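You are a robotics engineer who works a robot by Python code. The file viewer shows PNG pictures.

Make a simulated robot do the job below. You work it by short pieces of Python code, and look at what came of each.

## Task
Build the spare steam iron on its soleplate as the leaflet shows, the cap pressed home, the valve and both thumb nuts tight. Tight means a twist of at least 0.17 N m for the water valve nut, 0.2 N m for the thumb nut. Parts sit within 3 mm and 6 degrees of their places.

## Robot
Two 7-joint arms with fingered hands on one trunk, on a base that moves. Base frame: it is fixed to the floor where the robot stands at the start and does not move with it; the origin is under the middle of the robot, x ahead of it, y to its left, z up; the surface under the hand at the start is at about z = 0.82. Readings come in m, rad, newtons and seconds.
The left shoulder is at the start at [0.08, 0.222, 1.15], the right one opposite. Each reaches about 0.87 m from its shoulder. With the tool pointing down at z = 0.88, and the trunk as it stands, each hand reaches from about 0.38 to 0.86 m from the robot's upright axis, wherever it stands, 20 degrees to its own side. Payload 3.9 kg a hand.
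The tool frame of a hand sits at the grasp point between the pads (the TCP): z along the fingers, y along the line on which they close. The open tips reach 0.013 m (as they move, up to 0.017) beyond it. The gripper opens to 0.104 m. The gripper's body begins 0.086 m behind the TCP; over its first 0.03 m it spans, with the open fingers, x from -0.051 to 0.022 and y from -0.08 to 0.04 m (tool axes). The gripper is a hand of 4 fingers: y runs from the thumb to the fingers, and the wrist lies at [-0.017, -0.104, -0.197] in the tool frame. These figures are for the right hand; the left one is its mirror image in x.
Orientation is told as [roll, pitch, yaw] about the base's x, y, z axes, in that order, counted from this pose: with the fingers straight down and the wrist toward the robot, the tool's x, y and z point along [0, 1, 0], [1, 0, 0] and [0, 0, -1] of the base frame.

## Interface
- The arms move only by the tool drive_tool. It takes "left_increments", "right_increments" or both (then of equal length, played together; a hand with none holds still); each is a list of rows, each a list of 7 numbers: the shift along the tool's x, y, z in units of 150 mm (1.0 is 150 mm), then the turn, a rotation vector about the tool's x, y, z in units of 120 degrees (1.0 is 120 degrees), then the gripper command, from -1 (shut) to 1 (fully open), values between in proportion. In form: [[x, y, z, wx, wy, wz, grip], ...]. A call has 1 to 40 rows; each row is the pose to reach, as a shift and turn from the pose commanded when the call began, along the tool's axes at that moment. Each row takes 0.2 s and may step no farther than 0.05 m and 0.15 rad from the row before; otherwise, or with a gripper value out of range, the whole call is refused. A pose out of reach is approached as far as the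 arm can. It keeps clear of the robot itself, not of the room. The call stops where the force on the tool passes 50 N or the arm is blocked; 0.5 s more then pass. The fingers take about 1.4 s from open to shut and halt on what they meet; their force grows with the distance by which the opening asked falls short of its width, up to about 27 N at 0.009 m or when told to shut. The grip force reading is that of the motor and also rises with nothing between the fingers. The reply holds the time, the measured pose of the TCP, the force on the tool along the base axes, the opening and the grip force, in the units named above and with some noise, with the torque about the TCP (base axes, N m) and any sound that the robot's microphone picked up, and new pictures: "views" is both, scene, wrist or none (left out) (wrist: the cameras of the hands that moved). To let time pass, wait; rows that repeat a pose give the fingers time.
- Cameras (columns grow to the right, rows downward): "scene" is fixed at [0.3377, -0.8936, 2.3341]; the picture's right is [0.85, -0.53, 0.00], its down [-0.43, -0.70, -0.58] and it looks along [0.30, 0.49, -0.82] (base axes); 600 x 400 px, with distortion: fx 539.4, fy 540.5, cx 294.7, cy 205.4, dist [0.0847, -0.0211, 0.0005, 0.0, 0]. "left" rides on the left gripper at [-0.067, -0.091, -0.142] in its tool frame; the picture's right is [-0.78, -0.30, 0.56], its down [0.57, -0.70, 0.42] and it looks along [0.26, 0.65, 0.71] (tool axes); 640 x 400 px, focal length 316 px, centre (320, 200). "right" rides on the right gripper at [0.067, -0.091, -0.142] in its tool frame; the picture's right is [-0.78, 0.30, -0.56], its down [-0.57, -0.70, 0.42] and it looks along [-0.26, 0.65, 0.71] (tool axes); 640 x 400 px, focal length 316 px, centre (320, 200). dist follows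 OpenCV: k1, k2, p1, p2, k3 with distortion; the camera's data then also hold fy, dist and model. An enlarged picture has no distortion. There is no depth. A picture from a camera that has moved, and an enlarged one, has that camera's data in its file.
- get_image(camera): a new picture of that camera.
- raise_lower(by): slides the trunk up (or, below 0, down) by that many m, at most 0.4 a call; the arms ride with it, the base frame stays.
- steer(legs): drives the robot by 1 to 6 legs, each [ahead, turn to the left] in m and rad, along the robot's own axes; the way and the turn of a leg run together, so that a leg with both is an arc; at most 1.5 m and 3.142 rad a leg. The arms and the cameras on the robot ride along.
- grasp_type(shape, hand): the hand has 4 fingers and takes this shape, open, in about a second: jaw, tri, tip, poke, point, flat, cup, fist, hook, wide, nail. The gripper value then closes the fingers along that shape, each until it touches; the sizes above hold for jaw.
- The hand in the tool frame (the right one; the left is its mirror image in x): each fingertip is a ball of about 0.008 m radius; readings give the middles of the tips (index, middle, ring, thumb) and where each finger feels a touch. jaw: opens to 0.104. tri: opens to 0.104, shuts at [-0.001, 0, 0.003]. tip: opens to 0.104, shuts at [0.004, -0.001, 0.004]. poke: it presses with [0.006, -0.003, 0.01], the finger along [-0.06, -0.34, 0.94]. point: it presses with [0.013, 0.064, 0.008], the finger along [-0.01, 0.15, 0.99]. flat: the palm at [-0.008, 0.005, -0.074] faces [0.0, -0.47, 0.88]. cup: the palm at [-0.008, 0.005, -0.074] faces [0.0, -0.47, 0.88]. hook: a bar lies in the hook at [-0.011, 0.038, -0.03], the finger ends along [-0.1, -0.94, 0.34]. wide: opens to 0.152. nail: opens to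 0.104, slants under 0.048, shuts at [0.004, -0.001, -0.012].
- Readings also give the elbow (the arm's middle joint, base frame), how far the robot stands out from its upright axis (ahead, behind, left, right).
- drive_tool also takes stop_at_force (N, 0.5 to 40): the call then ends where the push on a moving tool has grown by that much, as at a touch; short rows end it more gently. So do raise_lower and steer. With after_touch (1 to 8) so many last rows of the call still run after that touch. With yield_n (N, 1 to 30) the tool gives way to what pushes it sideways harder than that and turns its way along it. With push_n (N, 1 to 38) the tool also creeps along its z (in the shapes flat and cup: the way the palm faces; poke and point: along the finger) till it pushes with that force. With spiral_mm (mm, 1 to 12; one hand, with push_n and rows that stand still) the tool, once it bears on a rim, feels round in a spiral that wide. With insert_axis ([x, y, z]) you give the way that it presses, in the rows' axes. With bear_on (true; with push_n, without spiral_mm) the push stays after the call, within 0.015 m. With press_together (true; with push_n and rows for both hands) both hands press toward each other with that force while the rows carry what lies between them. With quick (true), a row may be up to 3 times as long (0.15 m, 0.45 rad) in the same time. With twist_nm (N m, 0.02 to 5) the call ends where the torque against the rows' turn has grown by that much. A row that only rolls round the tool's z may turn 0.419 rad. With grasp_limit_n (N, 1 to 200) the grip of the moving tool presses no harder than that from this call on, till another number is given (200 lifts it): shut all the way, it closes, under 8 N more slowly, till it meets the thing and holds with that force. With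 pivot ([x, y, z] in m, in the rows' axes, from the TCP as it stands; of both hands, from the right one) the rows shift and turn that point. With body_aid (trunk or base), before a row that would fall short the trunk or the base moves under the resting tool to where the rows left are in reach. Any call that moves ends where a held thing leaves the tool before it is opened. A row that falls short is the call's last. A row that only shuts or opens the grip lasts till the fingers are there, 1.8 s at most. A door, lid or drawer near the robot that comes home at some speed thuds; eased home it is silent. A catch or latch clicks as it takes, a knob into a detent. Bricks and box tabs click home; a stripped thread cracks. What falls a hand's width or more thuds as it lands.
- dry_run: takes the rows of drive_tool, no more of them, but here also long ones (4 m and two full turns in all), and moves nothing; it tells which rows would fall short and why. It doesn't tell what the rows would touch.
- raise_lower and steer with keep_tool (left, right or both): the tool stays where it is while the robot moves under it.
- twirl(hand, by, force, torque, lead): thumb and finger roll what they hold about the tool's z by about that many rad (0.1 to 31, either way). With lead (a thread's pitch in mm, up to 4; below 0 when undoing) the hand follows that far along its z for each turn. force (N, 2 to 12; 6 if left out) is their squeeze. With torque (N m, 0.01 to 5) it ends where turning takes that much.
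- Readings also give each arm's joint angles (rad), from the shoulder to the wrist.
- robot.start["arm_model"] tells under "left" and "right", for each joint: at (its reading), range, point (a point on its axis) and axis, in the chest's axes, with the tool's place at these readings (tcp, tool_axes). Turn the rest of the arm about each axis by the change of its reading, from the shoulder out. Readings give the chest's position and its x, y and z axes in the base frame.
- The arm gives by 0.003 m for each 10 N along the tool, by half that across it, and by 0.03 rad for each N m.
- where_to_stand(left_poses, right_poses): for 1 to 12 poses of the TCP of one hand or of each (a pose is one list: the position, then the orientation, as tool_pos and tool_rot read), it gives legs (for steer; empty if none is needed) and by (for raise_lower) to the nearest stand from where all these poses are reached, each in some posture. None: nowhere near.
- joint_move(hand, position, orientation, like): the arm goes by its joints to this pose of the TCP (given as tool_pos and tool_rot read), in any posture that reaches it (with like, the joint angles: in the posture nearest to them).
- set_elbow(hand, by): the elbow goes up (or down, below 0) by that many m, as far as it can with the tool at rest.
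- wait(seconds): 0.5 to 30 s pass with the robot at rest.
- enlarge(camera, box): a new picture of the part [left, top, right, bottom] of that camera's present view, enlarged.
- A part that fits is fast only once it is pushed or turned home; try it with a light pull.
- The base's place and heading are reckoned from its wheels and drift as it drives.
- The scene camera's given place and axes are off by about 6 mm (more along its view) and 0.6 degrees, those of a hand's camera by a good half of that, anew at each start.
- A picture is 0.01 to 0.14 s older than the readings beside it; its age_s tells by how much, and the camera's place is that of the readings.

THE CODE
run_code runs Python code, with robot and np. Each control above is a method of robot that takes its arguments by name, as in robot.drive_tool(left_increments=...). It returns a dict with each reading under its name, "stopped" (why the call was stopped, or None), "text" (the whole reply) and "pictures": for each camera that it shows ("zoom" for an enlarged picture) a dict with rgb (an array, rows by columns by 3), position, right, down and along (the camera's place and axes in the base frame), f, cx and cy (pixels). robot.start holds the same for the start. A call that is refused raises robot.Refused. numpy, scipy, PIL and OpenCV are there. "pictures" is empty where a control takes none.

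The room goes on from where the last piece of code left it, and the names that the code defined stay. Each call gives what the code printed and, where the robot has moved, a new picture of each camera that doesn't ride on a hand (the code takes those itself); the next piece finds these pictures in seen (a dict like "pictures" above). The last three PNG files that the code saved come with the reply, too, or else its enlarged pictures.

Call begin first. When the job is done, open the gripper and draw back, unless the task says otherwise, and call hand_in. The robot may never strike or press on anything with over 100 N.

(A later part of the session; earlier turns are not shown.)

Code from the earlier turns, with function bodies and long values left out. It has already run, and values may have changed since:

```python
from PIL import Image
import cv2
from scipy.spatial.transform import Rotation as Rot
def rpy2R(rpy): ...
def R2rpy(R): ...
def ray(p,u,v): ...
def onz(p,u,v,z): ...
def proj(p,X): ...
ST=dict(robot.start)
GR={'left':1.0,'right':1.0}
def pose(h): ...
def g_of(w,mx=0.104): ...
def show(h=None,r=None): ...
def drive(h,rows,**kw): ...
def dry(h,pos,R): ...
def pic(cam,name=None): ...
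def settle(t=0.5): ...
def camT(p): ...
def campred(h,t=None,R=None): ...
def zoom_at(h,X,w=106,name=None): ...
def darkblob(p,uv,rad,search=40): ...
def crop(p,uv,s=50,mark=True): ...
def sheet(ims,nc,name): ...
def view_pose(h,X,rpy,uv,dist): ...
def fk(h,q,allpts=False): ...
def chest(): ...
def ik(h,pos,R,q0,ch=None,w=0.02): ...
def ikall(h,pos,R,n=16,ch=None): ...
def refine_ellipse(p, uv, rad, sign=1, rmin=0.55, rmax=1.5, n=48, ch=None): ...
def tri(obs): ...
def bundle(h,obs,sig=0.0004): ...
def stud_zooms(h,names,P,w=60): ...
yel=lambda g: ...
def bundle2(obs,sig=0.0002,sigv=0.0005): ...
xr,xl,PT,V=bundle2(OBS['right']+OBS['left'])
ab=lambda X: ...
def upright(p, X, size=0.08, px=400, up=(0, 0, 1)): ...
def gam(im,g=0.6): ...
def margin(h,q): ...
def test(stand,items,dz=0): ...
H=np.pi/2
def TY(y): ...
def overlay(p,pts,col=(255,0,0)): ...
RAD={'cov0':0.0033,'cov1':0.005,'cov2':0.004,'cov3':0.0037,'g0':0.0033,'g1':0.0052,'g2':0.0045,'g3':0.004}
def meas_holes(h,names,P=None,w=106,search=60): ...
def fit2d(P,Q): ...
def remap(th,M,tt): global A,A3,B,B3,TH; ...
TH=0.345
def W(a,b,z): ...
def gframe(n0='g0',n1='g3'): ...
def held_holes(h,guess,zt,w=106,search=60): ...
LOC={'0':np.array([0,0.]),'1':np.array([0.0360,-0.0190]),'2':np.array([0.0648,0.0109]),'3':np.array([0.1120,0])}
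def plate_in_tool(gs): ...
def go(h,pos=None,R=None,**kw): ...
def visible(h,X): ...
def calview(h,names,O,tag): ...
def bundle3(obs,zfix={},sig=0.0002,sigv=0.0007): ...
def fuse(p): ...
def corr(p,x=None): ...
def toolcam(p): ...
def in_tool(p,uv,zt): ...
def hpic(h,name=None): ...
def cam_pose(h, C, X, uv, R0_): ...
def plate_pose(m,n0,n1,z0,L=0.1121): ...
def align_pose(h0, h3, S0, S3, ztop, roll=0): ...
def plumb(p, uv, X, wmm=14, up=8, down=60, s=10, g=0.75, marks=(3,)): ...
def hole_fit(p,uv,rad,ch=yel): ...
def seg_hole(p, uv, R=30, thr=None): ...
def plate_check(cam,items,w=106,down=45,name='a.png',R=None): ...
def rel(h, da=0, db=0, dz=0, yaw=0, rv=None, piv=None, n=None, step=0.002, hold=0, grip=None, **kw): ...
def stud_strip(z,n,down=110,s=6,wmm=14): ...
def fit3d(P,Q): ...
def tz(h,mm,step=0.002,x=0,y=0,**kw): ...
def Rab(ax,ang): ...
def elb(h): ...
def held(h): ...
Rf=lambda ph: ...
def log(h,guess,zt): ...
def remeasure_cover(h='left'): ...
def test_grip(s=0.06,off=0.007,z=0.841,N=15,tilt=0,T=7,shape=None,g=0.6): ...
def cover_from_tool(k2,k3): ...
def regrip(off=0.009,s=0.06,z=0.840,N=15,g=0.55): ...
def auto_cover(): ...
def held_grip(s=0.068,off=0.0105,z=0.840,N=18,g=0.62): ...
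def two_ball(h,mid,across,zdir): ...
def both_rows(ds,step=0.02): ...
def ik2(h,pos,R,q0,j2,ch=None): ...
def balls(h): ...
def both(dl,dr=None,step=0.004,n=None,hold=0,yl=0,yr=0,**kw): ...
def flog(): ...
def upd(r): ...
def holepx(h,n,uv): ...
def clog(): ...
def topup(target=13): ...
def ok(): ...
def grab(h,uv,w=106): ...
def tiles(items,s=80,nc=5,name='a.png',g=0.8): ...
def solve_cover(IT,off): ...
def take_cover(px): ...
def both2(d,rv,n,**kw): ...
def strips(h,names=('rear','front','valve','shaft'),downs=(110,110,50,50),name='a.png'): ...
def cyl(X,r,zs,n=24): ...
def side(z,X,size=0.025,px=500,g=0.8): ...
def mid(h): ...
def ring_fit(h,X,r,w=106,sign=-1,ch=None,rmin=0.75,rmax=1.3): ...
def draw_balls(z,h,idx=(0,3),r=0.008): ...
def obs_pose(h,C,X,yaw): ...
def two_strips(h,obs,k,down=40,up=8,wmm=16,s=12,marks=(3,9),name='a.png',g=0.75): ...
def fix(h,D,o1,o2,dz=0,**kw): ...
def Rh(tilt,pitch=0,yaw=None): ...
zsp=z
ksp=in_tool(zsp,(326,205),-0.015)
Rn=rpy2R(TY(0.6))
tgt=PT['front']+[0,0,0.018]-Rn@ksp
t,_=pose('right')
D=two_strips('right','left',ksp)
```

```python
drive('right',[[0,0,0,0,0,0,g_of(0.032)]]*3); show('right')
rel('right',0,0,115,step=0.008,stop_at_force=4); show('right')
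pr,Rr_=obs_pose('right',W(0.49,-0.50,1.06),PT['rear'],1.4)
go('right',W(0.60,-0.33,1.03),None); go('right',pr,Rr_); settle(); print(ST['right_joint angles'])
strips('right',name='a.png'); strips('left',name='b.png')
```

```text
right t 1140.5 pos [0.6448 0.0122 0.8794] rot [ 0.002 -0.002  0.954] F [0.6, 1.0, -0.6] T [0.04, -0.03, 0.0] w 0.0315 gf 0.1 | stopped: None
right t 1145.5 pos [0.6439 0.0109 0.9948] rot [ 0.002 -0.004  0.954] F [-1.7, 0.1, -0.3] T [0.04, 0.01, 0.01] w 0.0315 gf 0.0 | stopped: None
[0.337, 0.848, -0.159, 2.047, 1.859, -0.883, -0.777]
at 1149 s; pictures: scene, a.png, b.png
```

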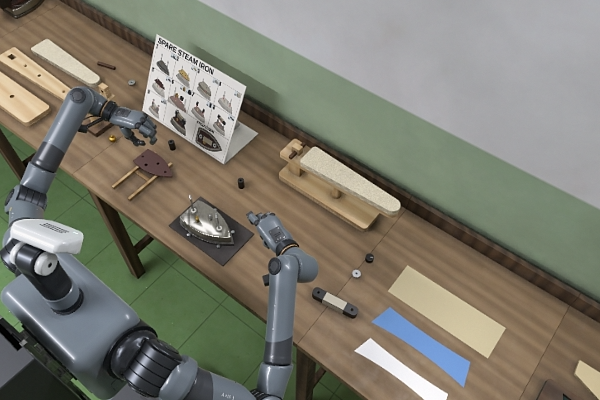

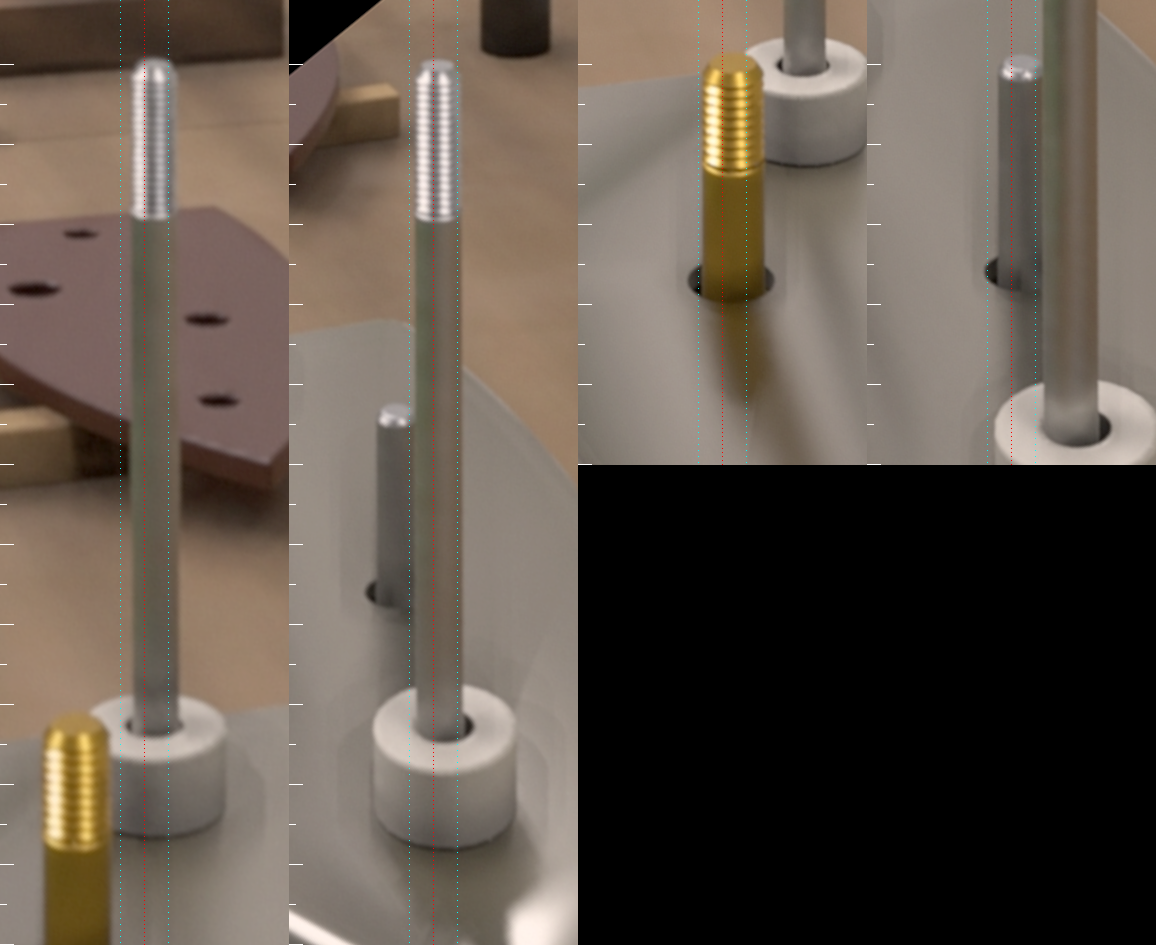

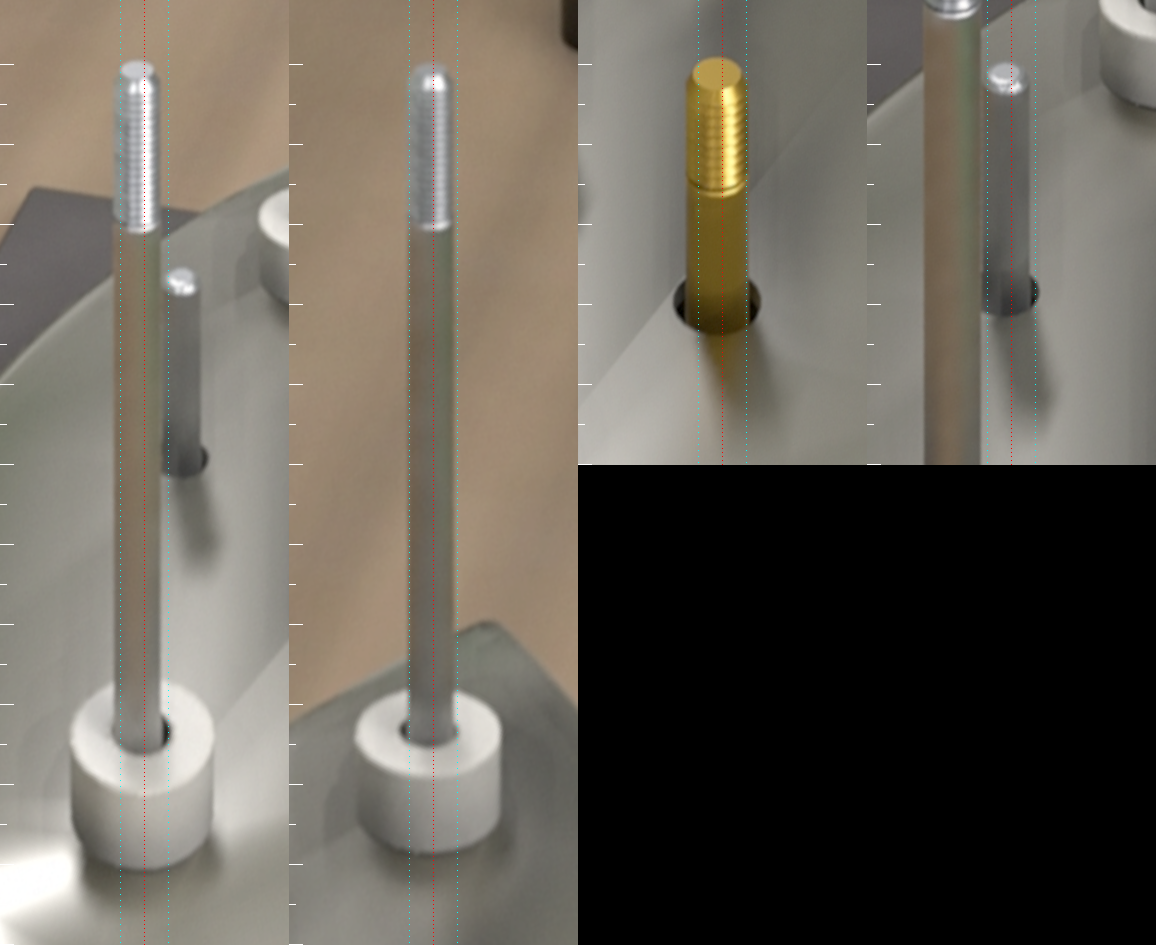

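```python
go('left',W(0.62,0.12,0.98),TY(0.0)); upd(robot.grasp_type(shape='tri',hand='left')); GR['left']=1.0; settle(); show('left'); print(ST['left_fingertips'],ST['left_joint angles'])
pm=hpic('left'); print(RAD, LOC)
Image.fromarray(overlay(pm,[PT['s0'],PT['s1'],PT['s2']])).save('a.png')
zm=zoom_at('left',PT['s1']+W(0.015,-0.02,0),w=260,name='b.png')
```

```text
left t 1153.3 pos [0.539  0.3291 0.9814] rot [ 0.    -0.004  0.352] F [-0.7, -0.3, 0.5] T [0.0, -0.01, -0.02] w 0.0956 gf 0.1 | stopped: None
[[-0.0122, 0.0575, 0.0033], [0.0103, 0.0602, 0.0038], [0.0296, -0.0072, -0.0543], [0.0002, -0.0596, 0.0013]] [0.002, 1.374, 0.065, 2.103, 1.084, -1.175, 0.592]
{'cov0': 0.0033, 'cov1': 0.005, 'cov2': 0.004, 'cov3': 0.0037, 'g0': 0.0033, 'g1': 0.0052, 'g2': 0.0045, 'g3': 0.004} {'0': array([0., 0.]), '1': array([ 0.036, -0.019]), '2': array([0.0648, 0.0109]), '3': array([0.112, 0.   ])}
at 1154 s; pictures: scene, a.png, b.png
```

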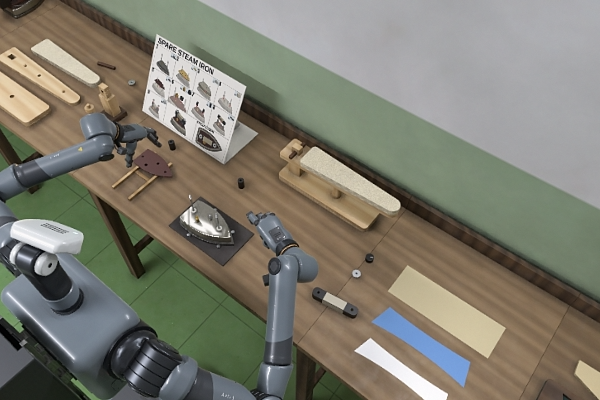

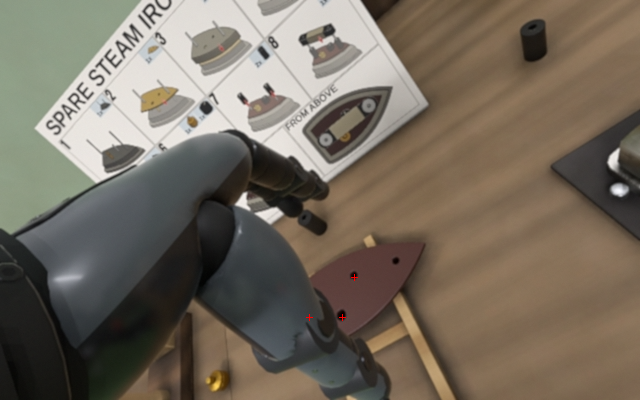

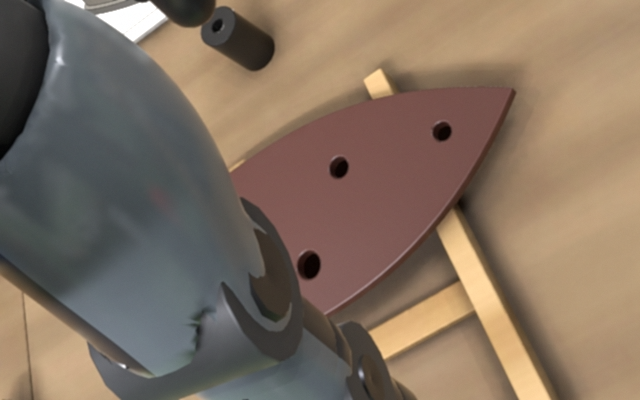

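```python
go('left',W(0.64,0.27,0.95),TY(0.0)); settle()
def topview(p,C,z,half=0.09,s=5,g=0.8,grid=0.01):
    q=corr(p) if 'hand' in p else p; c=ab(C); n=int(half*1000*s)
    aa=c[0]+np.arange(n,-n-1,-1)/s/1000; bb=c[1]+np.arange(n,-n-1,-1)/s/1000
    G=aa[:,None,None]*A3+bb[None,:,None]*B3+np.array([0,0,z]); UV=proj(q,G).astype(np.float32)
    im=gam(cv2.remap(np.asarray(q['rgb']).astype(np.uint8),UV[...,0],UV[...,1],cv2.INTER_CUBIC),g)
    st=int(grid*1000*s); im[n%st::st,n%st::st]=[255,255,0]; im[n%st::st,n%st+1::st]=[255,255,0]
    f=lambda u,v: W(c[0]+(n-v)/s/1000,c[1]+(n-u)/s/1000,z)
    return im,f
Cm=PT['s0']+W(0,-0.06,0)
zm=zoom_at('left',Cm,w=300,name='b.png')
im,ftop=topview(zm,Cm,0.8395,half=0.1); Image.fromarray(im).save('a.png')
```

```text
at 1158 s; pictures: scene, b.png, a.png
```

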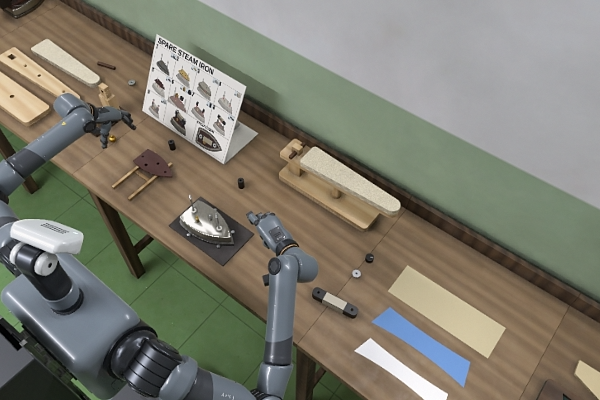

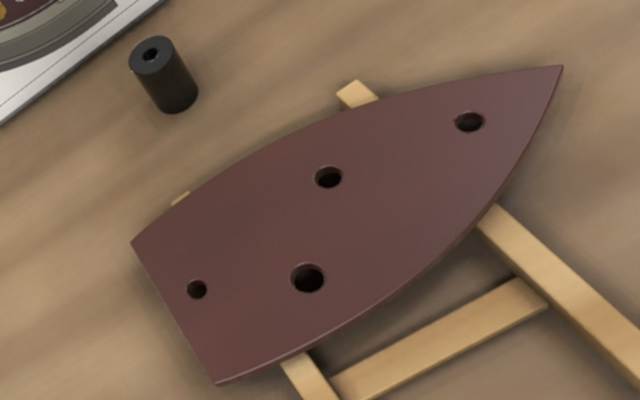

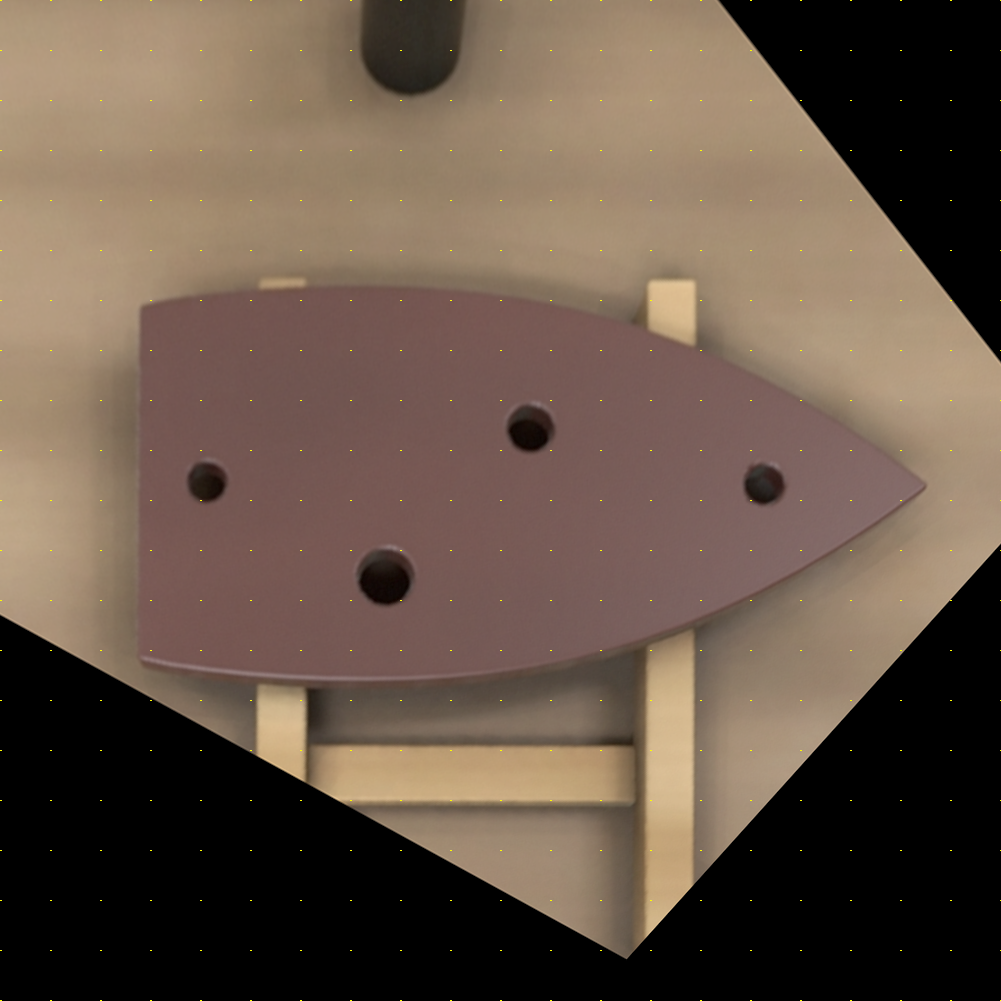

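```python
zm1=zm
for n,uv in [('s0',(207,481)),('s1',(386,576)),('s2',(531,427)),('s3',(764,483))]: PT[n]=ftop(*uv); print(n,ab(PT[n]))
go('left',W(0.58,0.20,0.90),TY(0.0)); settle()
zm2=zoom_at('left',Cm,w=300,name='b.png')
zr=zoom_at('right',Cm+W(-0.02,0,0),w=106,name='a.png')
```

```text
s0 [0.6756 0.2249]
s1 [0.6566 0.1891]
s2 [0.6864 0.1601]
s3 [0.6752 0.1135]
at 1163 s; pictures: scene, b.png, a.png
```

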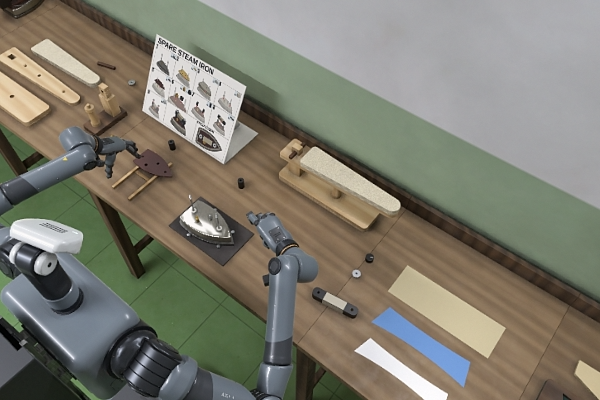

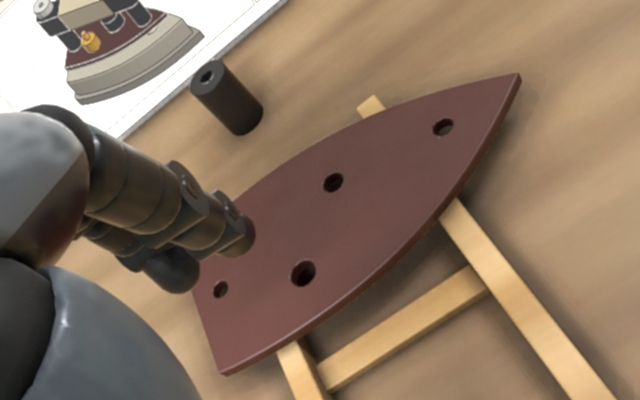

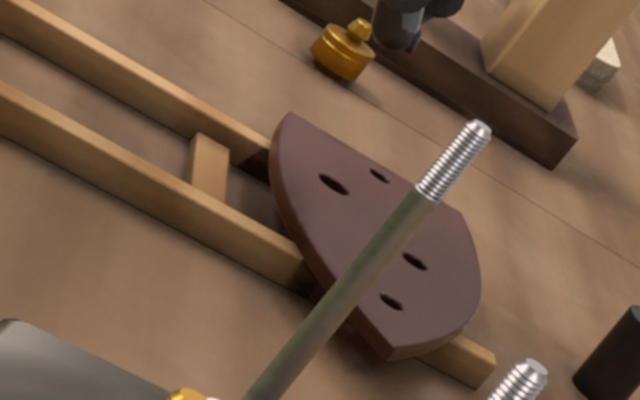

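```python
q1,q2,q3=corr(zm1),corr(zm2),corr(zr)
for n,obs in [('s0',[(q1,(197,289)),(q2,(221,289)),(q3,(379,176))]),('s1',[(q1,(307,277)),(q2,(304,273)),(q3,(333,184))]),('s2',[(q1,(328,177)),(q2,(333,182)),(q3,(414,261))]),('s3',[(q1,(469,121)),(q2,(443,127)),(q3,(391,302))]),
   ('tip top',[(q1,(562,66)),(q2,(518,73)),(q3,(393,348))]),('cross far-left',[(q1,(331,378)),(q2,(316,366)),(q3,(229,149))]),('bar end',[(q1,(357,80)),(q2,(374,95)),(q3,(495,354))]),('postL',[(q1,(151,54)),(q2,(207,76))])]:
    X,e=tri(obs); print(n,np.round(ab(X),4),round(X[2],4),np.round(e*1000,1)); globals()['T_'+n.replace(' ','_').replace('-','_')]=X
Image.fromarray(side(zr,T_tip_top,size=0.02)).save('a.png')
```

```text
s0 [0.6756 0.2249] 0.8386 [0.2 0.6 0.4]
s1 [0.6565 0.1891] 0.8386 [0.5 0.6 0.2]
s2 [0.6863 0.1602] 0.8387 [0.2 0.4 0.3]
s3 [0.6751 0.1133] 0.8386 [0.4 0.6 0.2]
tip top [0.6749 0.0807] 0.8378 [0.2 0.3 0.1]
cross far-left [0.6258 0.2041] 0.826 [0.6 0.8 0.3]
bar end [0.717  0.1261] 0.8353 [0.6 1.2 0.7]
postL [0.7785 0.1826] 0.8557 [0. 0.]
at 1163 s; pictures: a.png
```

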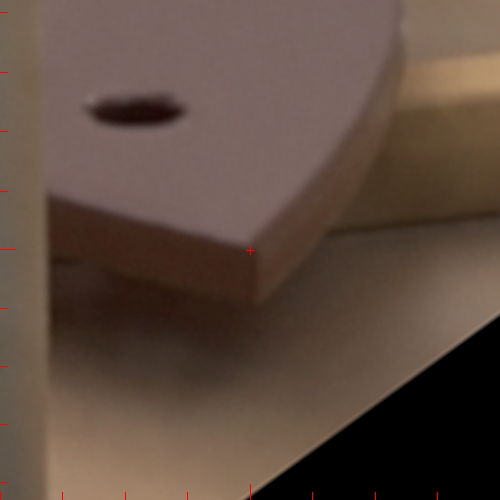

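```python
for n in ['s0','s1','s2','s3']: PT[n]=globals()['T_'+n].copy()
PT['postL']=T_postL.copy()
sx=PT['s3']-PT['s0']; sx[2]=0; sx/=np.linalg.norm(sx); syaw=np.arctan2(sx[1],sx[0])+H; print(syaw-TH)
G=PT['s0']+sx*0.050
go('left',np.r_[G[:2],0.875],[0,0,syaw],grip=g_of(0.092),step=0.02); settle(); show('left'); F=np.array(ST['left_fingertips']); print(F)
t,R=pose('left'); p=hpic('left')
Image.fromarray(overlay(p,[PT[n] for n in ['s0','s1','s2','s3']]+[np.r_[(t+R@f)[:2],0.836] for f in F[[0,1,3]]])).save('a.png')
```

```text
-0.0045700520040194426
left t 1166.8 pos [0.5724 0.398  0.8736] rot [-0.003 -0.001  0.35 ] F [0.2, -0.9, -0.6] T [-0.02, -0.04, -0.02] w 0.0928 gf 0.1 | stopped: None
[[-0.0108  0.0464  0.0063]
 [ 0.0116  0.0534  0.0045]
 [ 0.0296 -0.0072 -0.0543]
 [ 0.     -0.0551  0.0035]]
at 1167 s; pictures: scene, a.png
```

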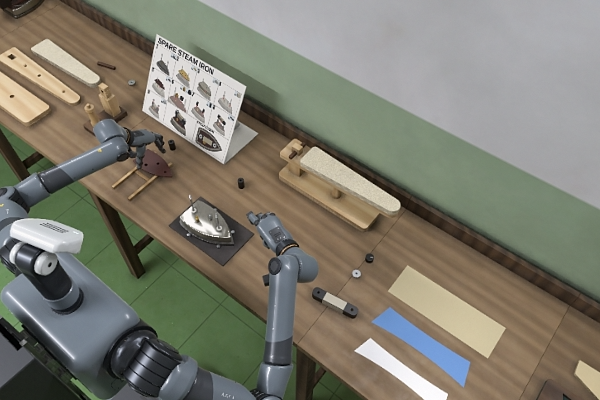

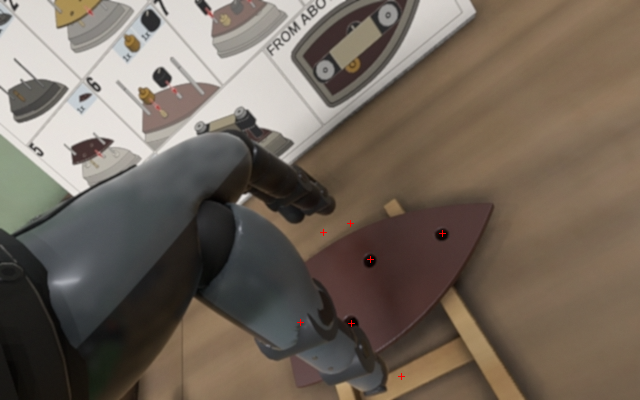

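```python
for w in [0.085,0.078,0.072,0.100]:
    drive('left',[[0,0,0,0,0,0,g_of(w)]]*3); print(w,ST['left_grip_width'],np.array(ST['left_fingertips'])[[0,1,3]].tolist())
```

```text
0.085 0.0848 [[-0.0113, 0.0502, 0.0038], [0.0112, 0.0502, 0.0043], [-0.0007, -0.0505, 0.003]]
0.078 0.0789 [[-0.0113, 0.0461, 0.0043], [0.0111, 0.0473, 0.0041], [-0.0001, -0.0481, 0.0026]]
0.072 0.0728 [[-0.0101, 0.0434, 0.0039], [0.0115, 0.0429, 0.004], [-0.0008, -0.0459, 0.003]]
0.1 0.0949 [[-0.0124, 0.0567, 0.0023], [0.0115, 0.057, 0.0038], [0.0, -0.0578, 0.0022]]
at 1177 s; pictures: scene
```

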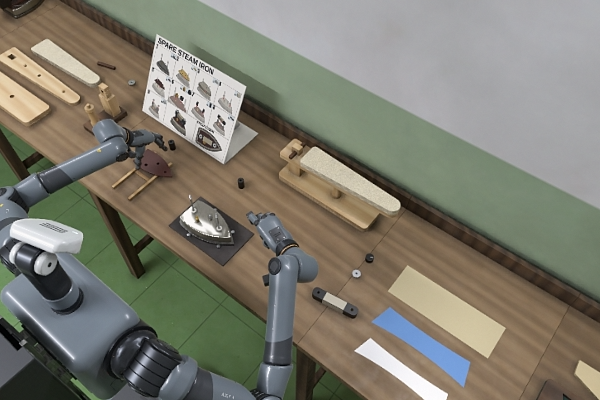

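```python
drive('left',[[0,0,0,0,0,0,g_of(0.090)]]*3); print(ST['left_fingertips'])
Rg=rpy2R([0,0,syaw])@Rot.from_rotvec([-0.01,0,0]).as_matrix(); print((Rg@np.array([0,0.046,0]))[2])
go('left',np.r_[G[:2],0.850],Rg,step=0.008); 
def avgpose(h,n=3):
    P=[]
    for i in range(n): settle(); P.append(pose(h)[0])
    return np.mean(P,0)
t=avgpose('left',2); d=ab(G-t)*1000; print(d,t[2])
rel('left',d[0],d[1],(0.8392-t[2])*1000,step=0.002,stop_at_force=2.5); settle(); show('left')
zr=zoom_at('right',G,w=106,name='a.png'); p=hpic('left','b.png')
```

```text
[[-0.0112, 0.0499, 0.0047], [0.0112, 0.0493, 0.0056], [0.0301, -0.0066, -0.0589], [-0.0002, -0.0449, 0.0047]]
0.0004599923333716665
[0.5507 0.733 ] 0.8505
left t 1182.5 pos [0.5716 0.3999 0.8382] rot [ 0.005 -0.009  0.359] F [0.7, -0.3, 0.1] T [-0.04, -0.04, 0.0] w 0.0911 gf 0.0 | stopped: None
at 1183 s; pictures: scene, a.png, b.png
```

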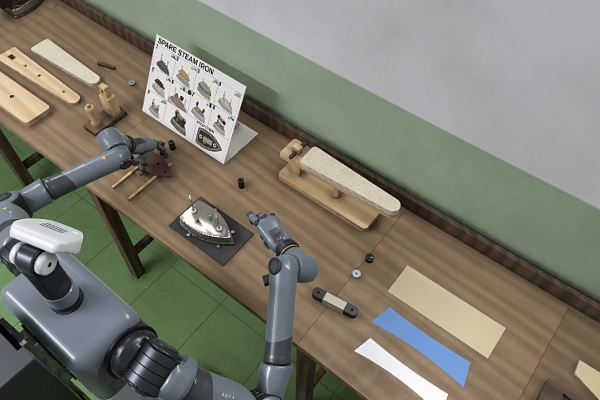

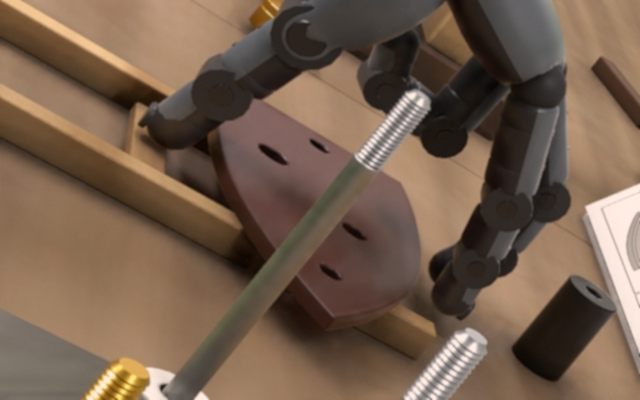

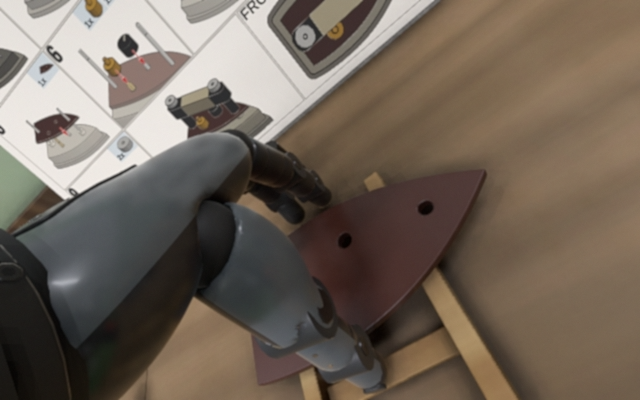

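```python
t=avgpose('left',3); print(t[2], ST['left_fingertips'])
rel('left',0,0,(0.8398-t[2])*1000)
drive('left',[[0,0,0,0,0,0,-1]]*2,grasp_limit_n=7); show('left'); print(ST['left_fingertips'],ST.get('left_touch'))
drive('left',[[0,0,0,0,0,0,-1]]*3,grasp_limit_n=14); settle(); show('left'); print(ST['left_fingertips'],ST.get('left_touch'),ST['left_mean force'])
zr=zoom_at('right',G,w=106,name='a.png')
```

```text
0.8382999999999999 [[-0.0113, 0.0518, 0.0046], [0.0114, 0.0527, 0.0039], [0.0299, -0.0058, -0.0537], [0.0009, -0.0545, 0.0031]]
left t 1186.0 pos [0.5721 0.4011 0.8398] rot [ 0.005 -0.009  0.359] F [0.2, -0.7, -0.4] T [0.03, 0.0, -0.04] w 0.0738 gf 7.0 | stopped: None
[[-0.0107, 0.0432, 0.0038], [0.011, 0.0439, 0.0037], [0.0305, -0.0073, -0.0562], [-0.0002, -0.0459, 0.003]] [[-0.01, 0.0368, 0.0032], [0.0121, 0.0384, 0.0037], None, [0.0005, -0.0405, 0.0027]]
left t 1187.4 pos [0.5721 0.4012 0.8398] rot [ 0.005 -0.009  0.359] F [-0.4, 0.1, 0.3] T [-0.03, -0.02, 0.0] w 0.0721 gf 13.8 | stopped: None
[[-0.0115, 0.0422, 0.0034], [0.0109, 0.0436, 0.0048], [0.0299, -0.0052, -0.0641], [-0.0002, -0.0459, 0.003]] [[-0.0101, 0.0364, 0.0036], [0.0118, 0.0387, 0.0041], None, [0.0001, -0.0394, 0.0035]] [0.26, 0.01, 0.19]
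at 1187 s; pictures: scene, a.png
```

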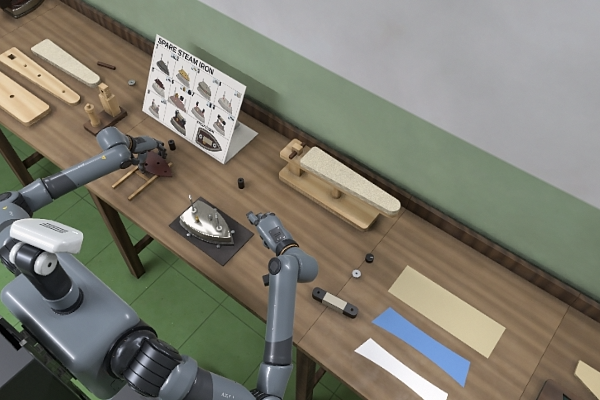

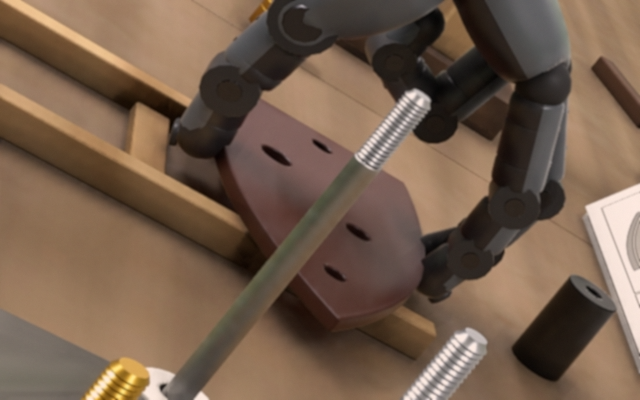

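```python
RAD.update(s0=0.0037,s1=0.0055,s2=0.0047,s3=0.004)
rel('left',0,0,6,step=0.002); settle(); show('left'); print(ST.get('left_touch'),ST['left_mean force'])
def holes_tool(names=('s2','s3'),guess=None,zt=0.001):
    t,R=pose('left'); out={}; ims=[]
    for n in names:
        k=guess[n]; z=zoom_at('left',t+R@k,w=106); q=toolcam(z); uv0=proj(q,k); rad=RAD[n]*z['f']/((k-q['position'])@q['along'])
        uv,e=seg_hole(z,uv0,rad*2.0); uv,e=seg_hole(z,uv,rad*1.6); out[n]=(in_tool(z,uv,zt),z,uv); im=np.array(z['rgb']).astype(np.uint8).copy(); cv2.ellipse(im,e,(0,255,0),1); ims.append(crop({'rgb':gam(im,0.7)},uv,80))
    return out,ims
t,R=pose('left'); gs={n:R.T@(PT[n]+[0,0,0.006]-t) for n in ['s0','s1','s2','s3']}; print(gs)
o1,i1=holes_tool(guess=gs); print({n:o1[n][0] for n in o1})
settle(6); o2,i2=holes_tool(guess=gs); print({n:o2[n][0] for n in o2}); print(ST.get('left_touch'),ST['left_mean force'])
sheet(i1+i2,4,'b.png'); zr=zoom_at('right',G,w=106,name='a.png')
```

```text
left t 1189.0 pos [0.5727 0.4008 0.8459] rot [ 0.005 -0.009  0.359] F [-0.2, -0.5, -1.2] T [0.01, 0.01, -0.04] w 0.0721 gf 14.1 | stopped: None
[[-0.0106, 0.0368, 0.0039], [0.0123, 0.0391, 0.0032], None, [0.0009, -0.0405, 0.004]] [-0.09, -0.1, -0.45]
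{'s0': array([ 0.0485, -0.0006,  0.0015]), 's1': array([ 0.0128, -0.0198,  0.0012]), 's2': array([-0.0162,  0.0098,  0.0012]), 's3': array([-0.0631, -0.0015,  0.001 ])}
{'s2': array([-0.016 ,  0.0105,  0.001 ]), 's3': array([-0.0628, -0.0004,  0.001 ])}
{'s2': array([-0.016 ,  0.0107,  0.001 ]), 's3': array([-0.0629,  0.0011,  0.001 ])}
[[-0.0097, 0.037, 0.0039], [0.0114, 0.0378, 0.0042], None, [-0.0001, -0.0398, 0.0028]] [0.1, -0.04, -0.67]
at 1195 s; pictures: scene, b.png, a.png
```

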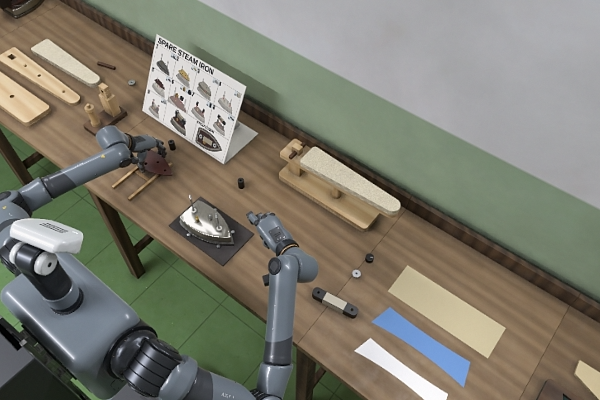

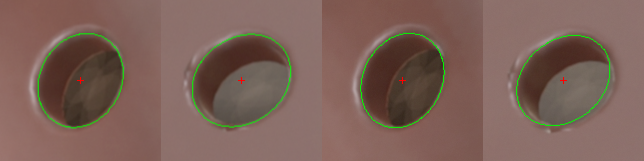

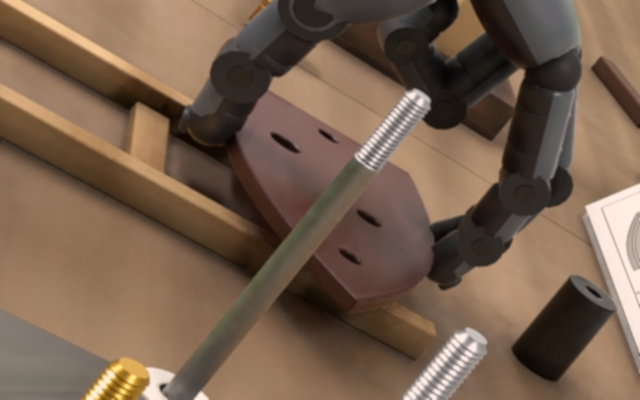

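```python
for i in range(4):
    settle(3); o2,i2=holes_tool(guess={n:o2[n][0] for n in o2}); print(ST['time'],{n:o2[n][0] for n in o2},np.array(ST['left_fingertips'])[[0,1,3]].tolist(),ST.get('left_touch'),ST['left_mean force'])
zr=zoom_at('right',G,w=106,name='a.png')
```

```text
1198.0 {'s2': array([-0.0156,  0.0106,  0.001 ]), 's3': array([-0.0624,  0.0006,  0.001 ])} [[-0.0115, 0.0422, 0.0034], [0.0109, 0.0436, 0.0048], [0.0004, -0.046, 0.0031]] [[-0.0099, 0.0369, 0.0045], [0.0121, 0.0387, 0.0035], None, [0.0006, -0.0402, 0.0029]] [-0.09, -0.06, -0.83]
1201.0 {'s2': array([-0.0158,  0.0107,  0.001 ]), 's3': array([-0.0627,  0.001 ,  0.001 ])} [[-0.0115, 0.0422, 0.0034], [0.0109, 0.0436, 0.0048], [0.0004, -0.046, 0.0031]] [[-0.0096, 0.0374, 0.0042], [0.012, 0.037, 0.0036], None, [0.0004, -0.0404, 0.0033]] [0.06, -0.01, -0.7]
1204.0 {'s2': array([-0.0158,  0.0107,  0.001 ]), 's3': array([-0.0627,  0.001 ,  0.001 ])} [[-0.0115, 0.0422, 0.0034], [0.0109, 0.0436, 0.0048], [0.0004, -0.046, 0.0031]] [[-0.0098, 0.0371, 0.0045], [0.0116, 0.0386, 0.0046], None, [0.0004, -0.0398, 0.0025]] [-0.07, 0.07, -0.73]
1207.0 {'s2': array([-0.0161,  0.0101,  0.001 ]), 's3': array([-0.0629, -0.0007,  0.001 ])} [[-0.0115, 0.0422, 0.0034], [0.0109, 0.0436, 0.0048], [0.0004, -0.046, 0.0031]] [[-0.01, 0.0372, 0.0036], [0.0116, 0.038, 0.0044], None, [-0.001, -0.0394, 0.003]] [-0.14, 0.04, -0.66]
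at 1207 s; pictures: scene, a.png
```

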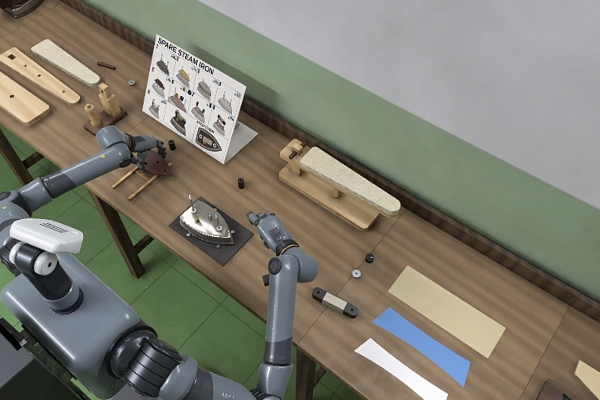

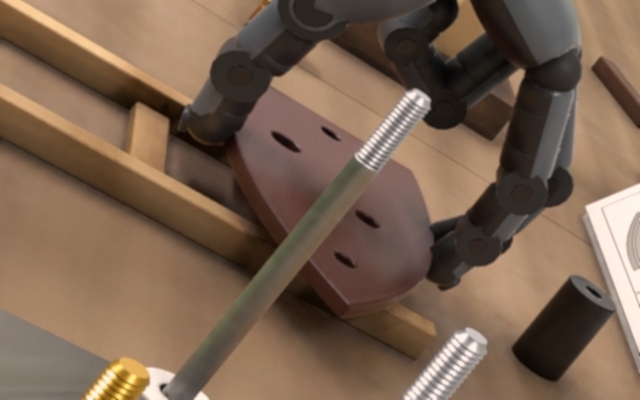

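```python
pr,Rr_=obs_pose('right',W(0.48,-0.45,1.11),PT['rear']+W(0,-0.04,0),1.4); print(ab(pr),pr[2])
go('right',pr,Rr_)
k3=np.array([-0.0628,0.0003,0.001]); k2=np.array([-0.0159,0.0105,0.001])
# plate frame in the tool from holes 2 and 3
v=(k2-k3)[:2]; l=np.array([0.0648-0.112,0.0109]); ang=np.arctan2(v[1],v[0])-np.arctan2(l[1],-l[0]); print('ang',ang,np.linalg.norm(v),np.linalg.norm(l))
k0=k3+0.112*np.array([np.cos(ang),np.sin(ang),0]); print(k0)
tgt,Rt=align_pose(k0,k3,PT['rear'],PT['front'],0.9585+0.005+0.012,roll=0.0); print(ab(tgt),tgt[2],R2rpy(Rt)); print(dry('left',tgt,Rt)[:150])
Rt=Rt@Rot.from_rotvec([-0.01,0,0]).as_matrix()
rel('left',0,0,22,step=0.004); assert held('left')
go('left',W(0.61,0.075,0.87),Rt,step=0.012); assert held('left')
go('left',W(0.603,0.07,0.985),Rt,step=0.012); assert held('left')
go('left',tgt+[0,0,0.008],Rt,step=0.012); assert held('left')
go('left',tgt,Rt,step=0.004,stop_at_force=3); settle(); show('left'); print(ST.get('left_touch'),ST['left_joint angles'])
t,R=pose('left')
i1,oa=plate_check('right',[(t+R@k0,75),(t+R@k3,50)])
i2,ob=plate_check('left',[(t+R@k3,50)])
sheet(i1+i2,3,'a.png'); hpic('right','b.png');
```

```text
[ 0.612  -0.3414] 1.0494796429387458
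ang -0.012804372320209062 0.04799635402819677 0.04844223363966613
[ 0.0492 -0.0011  0.001 ]
[ 0.6023 -0.1489] 0.9765 [0.     0.     0.3415]
every row is in reach
left fingertips at the last pose, as now bent (base frame): [[0.659, 0.074, 0.973], [0.653, 0.095, 0.973], [0.602, 0.097, 1.041]
left t 1220.1 pos [0.6159 0.0702 0.9775] rot [-0.002 -0.002  0.343] F [0.0, -0.3, -1.0] T [0.03, -0.05, -0.02] w 0.0728 gf 13.3 | stopped: None
[[-0.0101, 0.037, 0.0037], [0.0122, 0.0377, 0.0044], None, [0.0001, -0.0402, 0.0032]] [0.67, 0.953, -0.682, 2.302, 0.642, -1.637, 1.159]
right dir (a,b) [ 0.9437 -0.3309]
right dir (a,b) [ 0.89  -0.456]
right dir (a,b) [ 0.0223 -0.9998]
at 1220 s; pictures: scene, a.png, b.png
```

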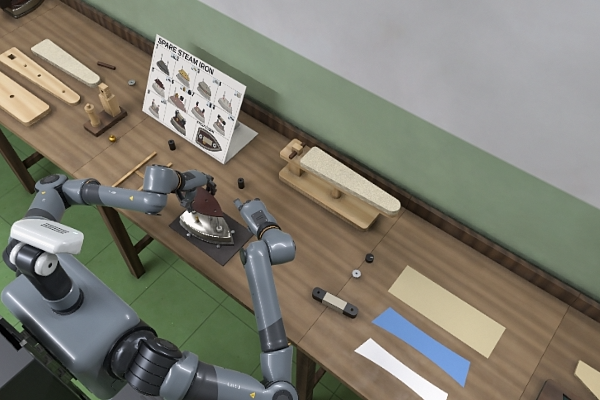

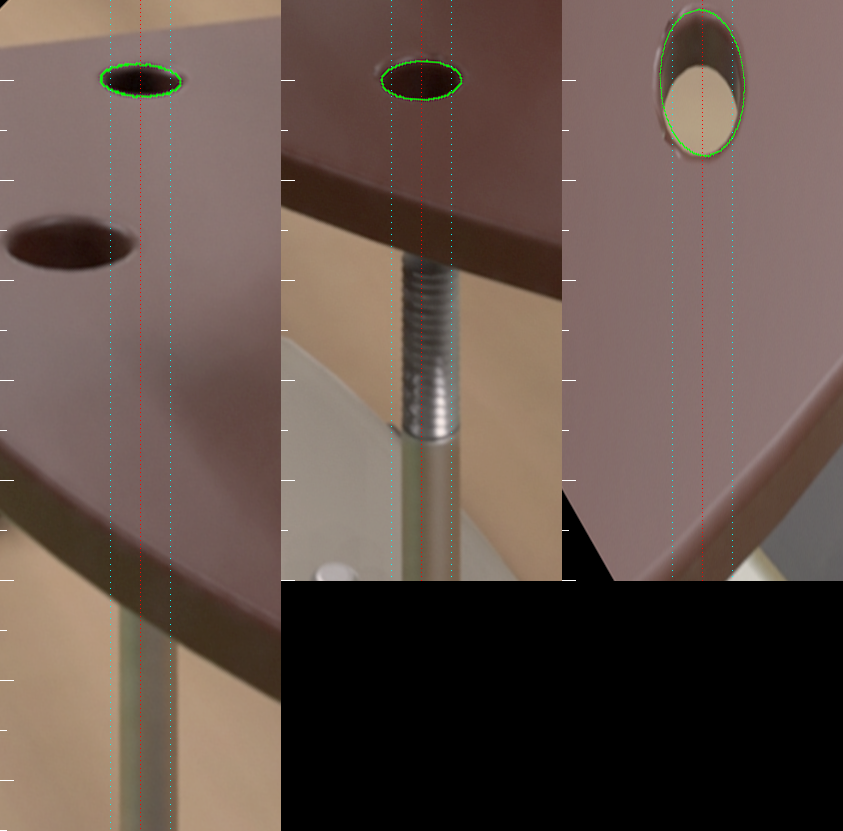

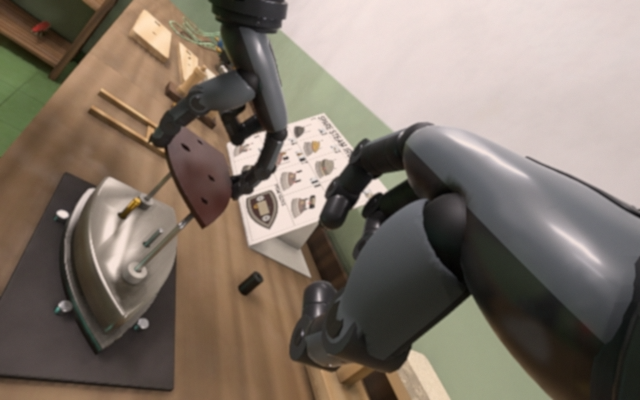

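```python
z=zoom_at('left',t+R@k3-[0,0,0.04],w=160); q=toolcam(z); uv0=proj(q,k3); rad=0.004*z['f']/((k3-q['position'])@q['along'])
uv,e=seg_hole(z,uv0,rad*2); uv,e=seg_hole(z,uv,rad*1.6)
a,raw,rr=plumb(z,uv,t+R@k3,down=100,s=8); Image.fromarray(a).save('a.png'); print(ab(rr))
```

```text
[ 0.0228 -0.9997]
at 1220 s; pictures: a.png
```

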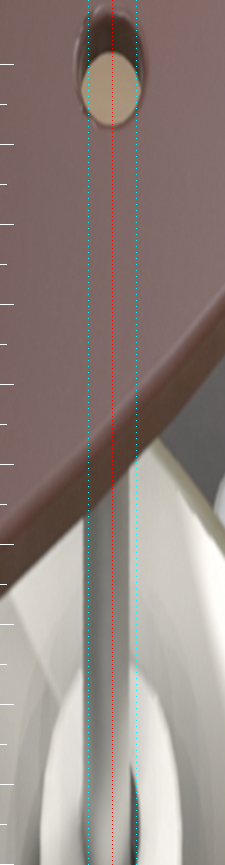

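```python
def chk():
    t,R=pose('left')
    i1,oa=plate_check('right',[(t+R@k0,75),(t+R@k3,50)])
    z=zoom_at('left',t+R@k3-[0,0,0.03],w=160); q=toolcam(z); uv0=proj(q,k3); rad=0.004*z['f']/((k3-q['position'])@q['along'])
    try:
        uv,e=seg_hole(z,uv0,rad*2); uv,e=seg_hole(z,uv,rad*1.6)
    except Exception: uv=uv0
    a,raw,rr=plumb(z,uv,t+R@k3,down=75,s=10); sheet(i1+[a],3,'a.png')
rel('left',1.2,0.55,-9,step=0.002,stop_at_force=2); settle(); show('left'); chk()
```

```text
left t 1222.1 pos [0.6174 0.0708 0.9673] rot [-0.002 -0.002  0.343] F [1.3, 0.2, -1.0] T [0.02, 0.01, 0.0] w 0.072 gf 14.2 | stopped: None
right dir (a,b) [ 0.9434 -0.3315]
right dir (a,b) [ 0.8898 -0.4564]
at 1222 s; pictures: scene, a.png
```

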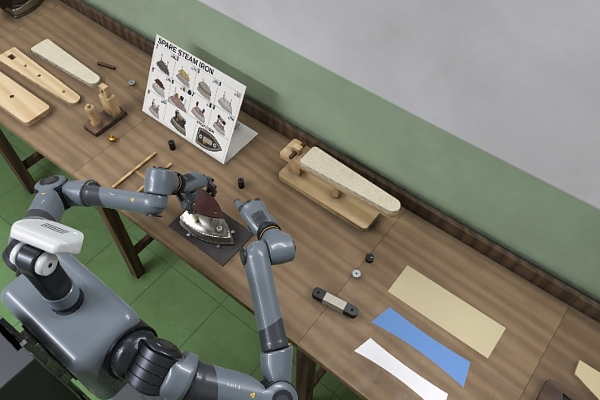

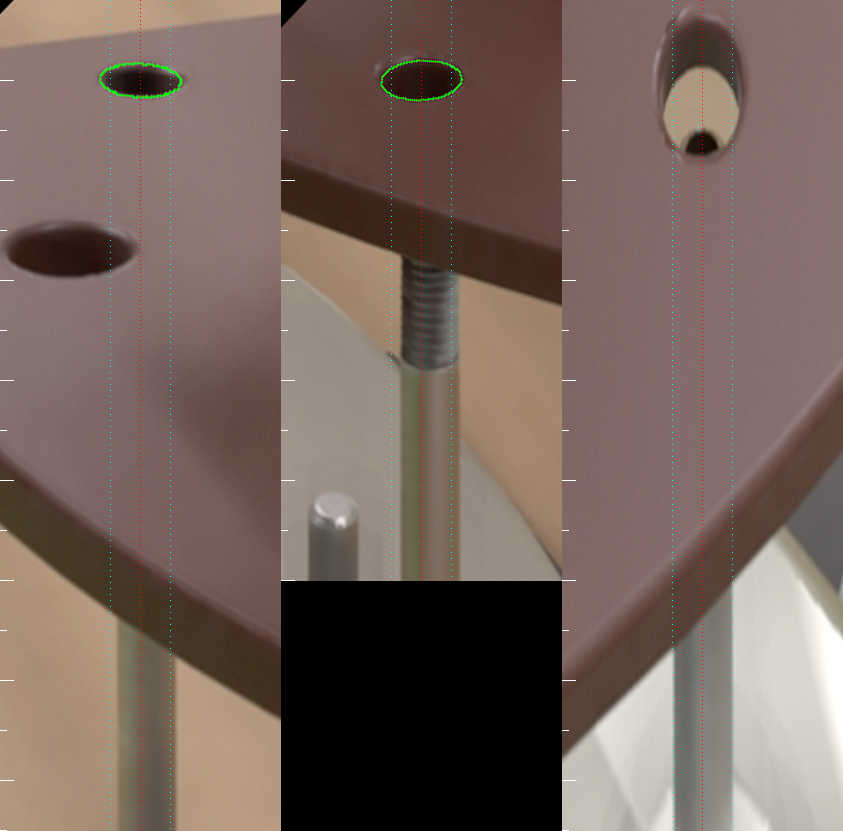

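```python
rel('left',0.85,0,0); settle()
r=rel('left',0,0,-12,step=0.001,stop_at_force=1.8); settle(); show('left'); print(ST.get('left_touch'),ST['left_mean force'])
t,R=pose('left'); za=zoom_at('right',t,w=150,name='a.png'); zb=zoom_at('left',t+R@k3,w=160,name='b.png')
```

```text
left t 1226.7 pos [0.6176 0.0714 0.9569] rot [-0.002 -0.002  0.343] F [-0.3, 0.3, -0.8] T [0.02, 0.0, -0.02] w 0.0722 gf 13.9 | stopped: None
[[-0.0098, 0.0369, 0.0031], [0.0122, 0.0381, 0.0036], None, [0.0016, -0.0406, 0.0032]] [0.09, -0.13, -0.34]
at 1227 s; pictures: scene, a.png, b.png
```

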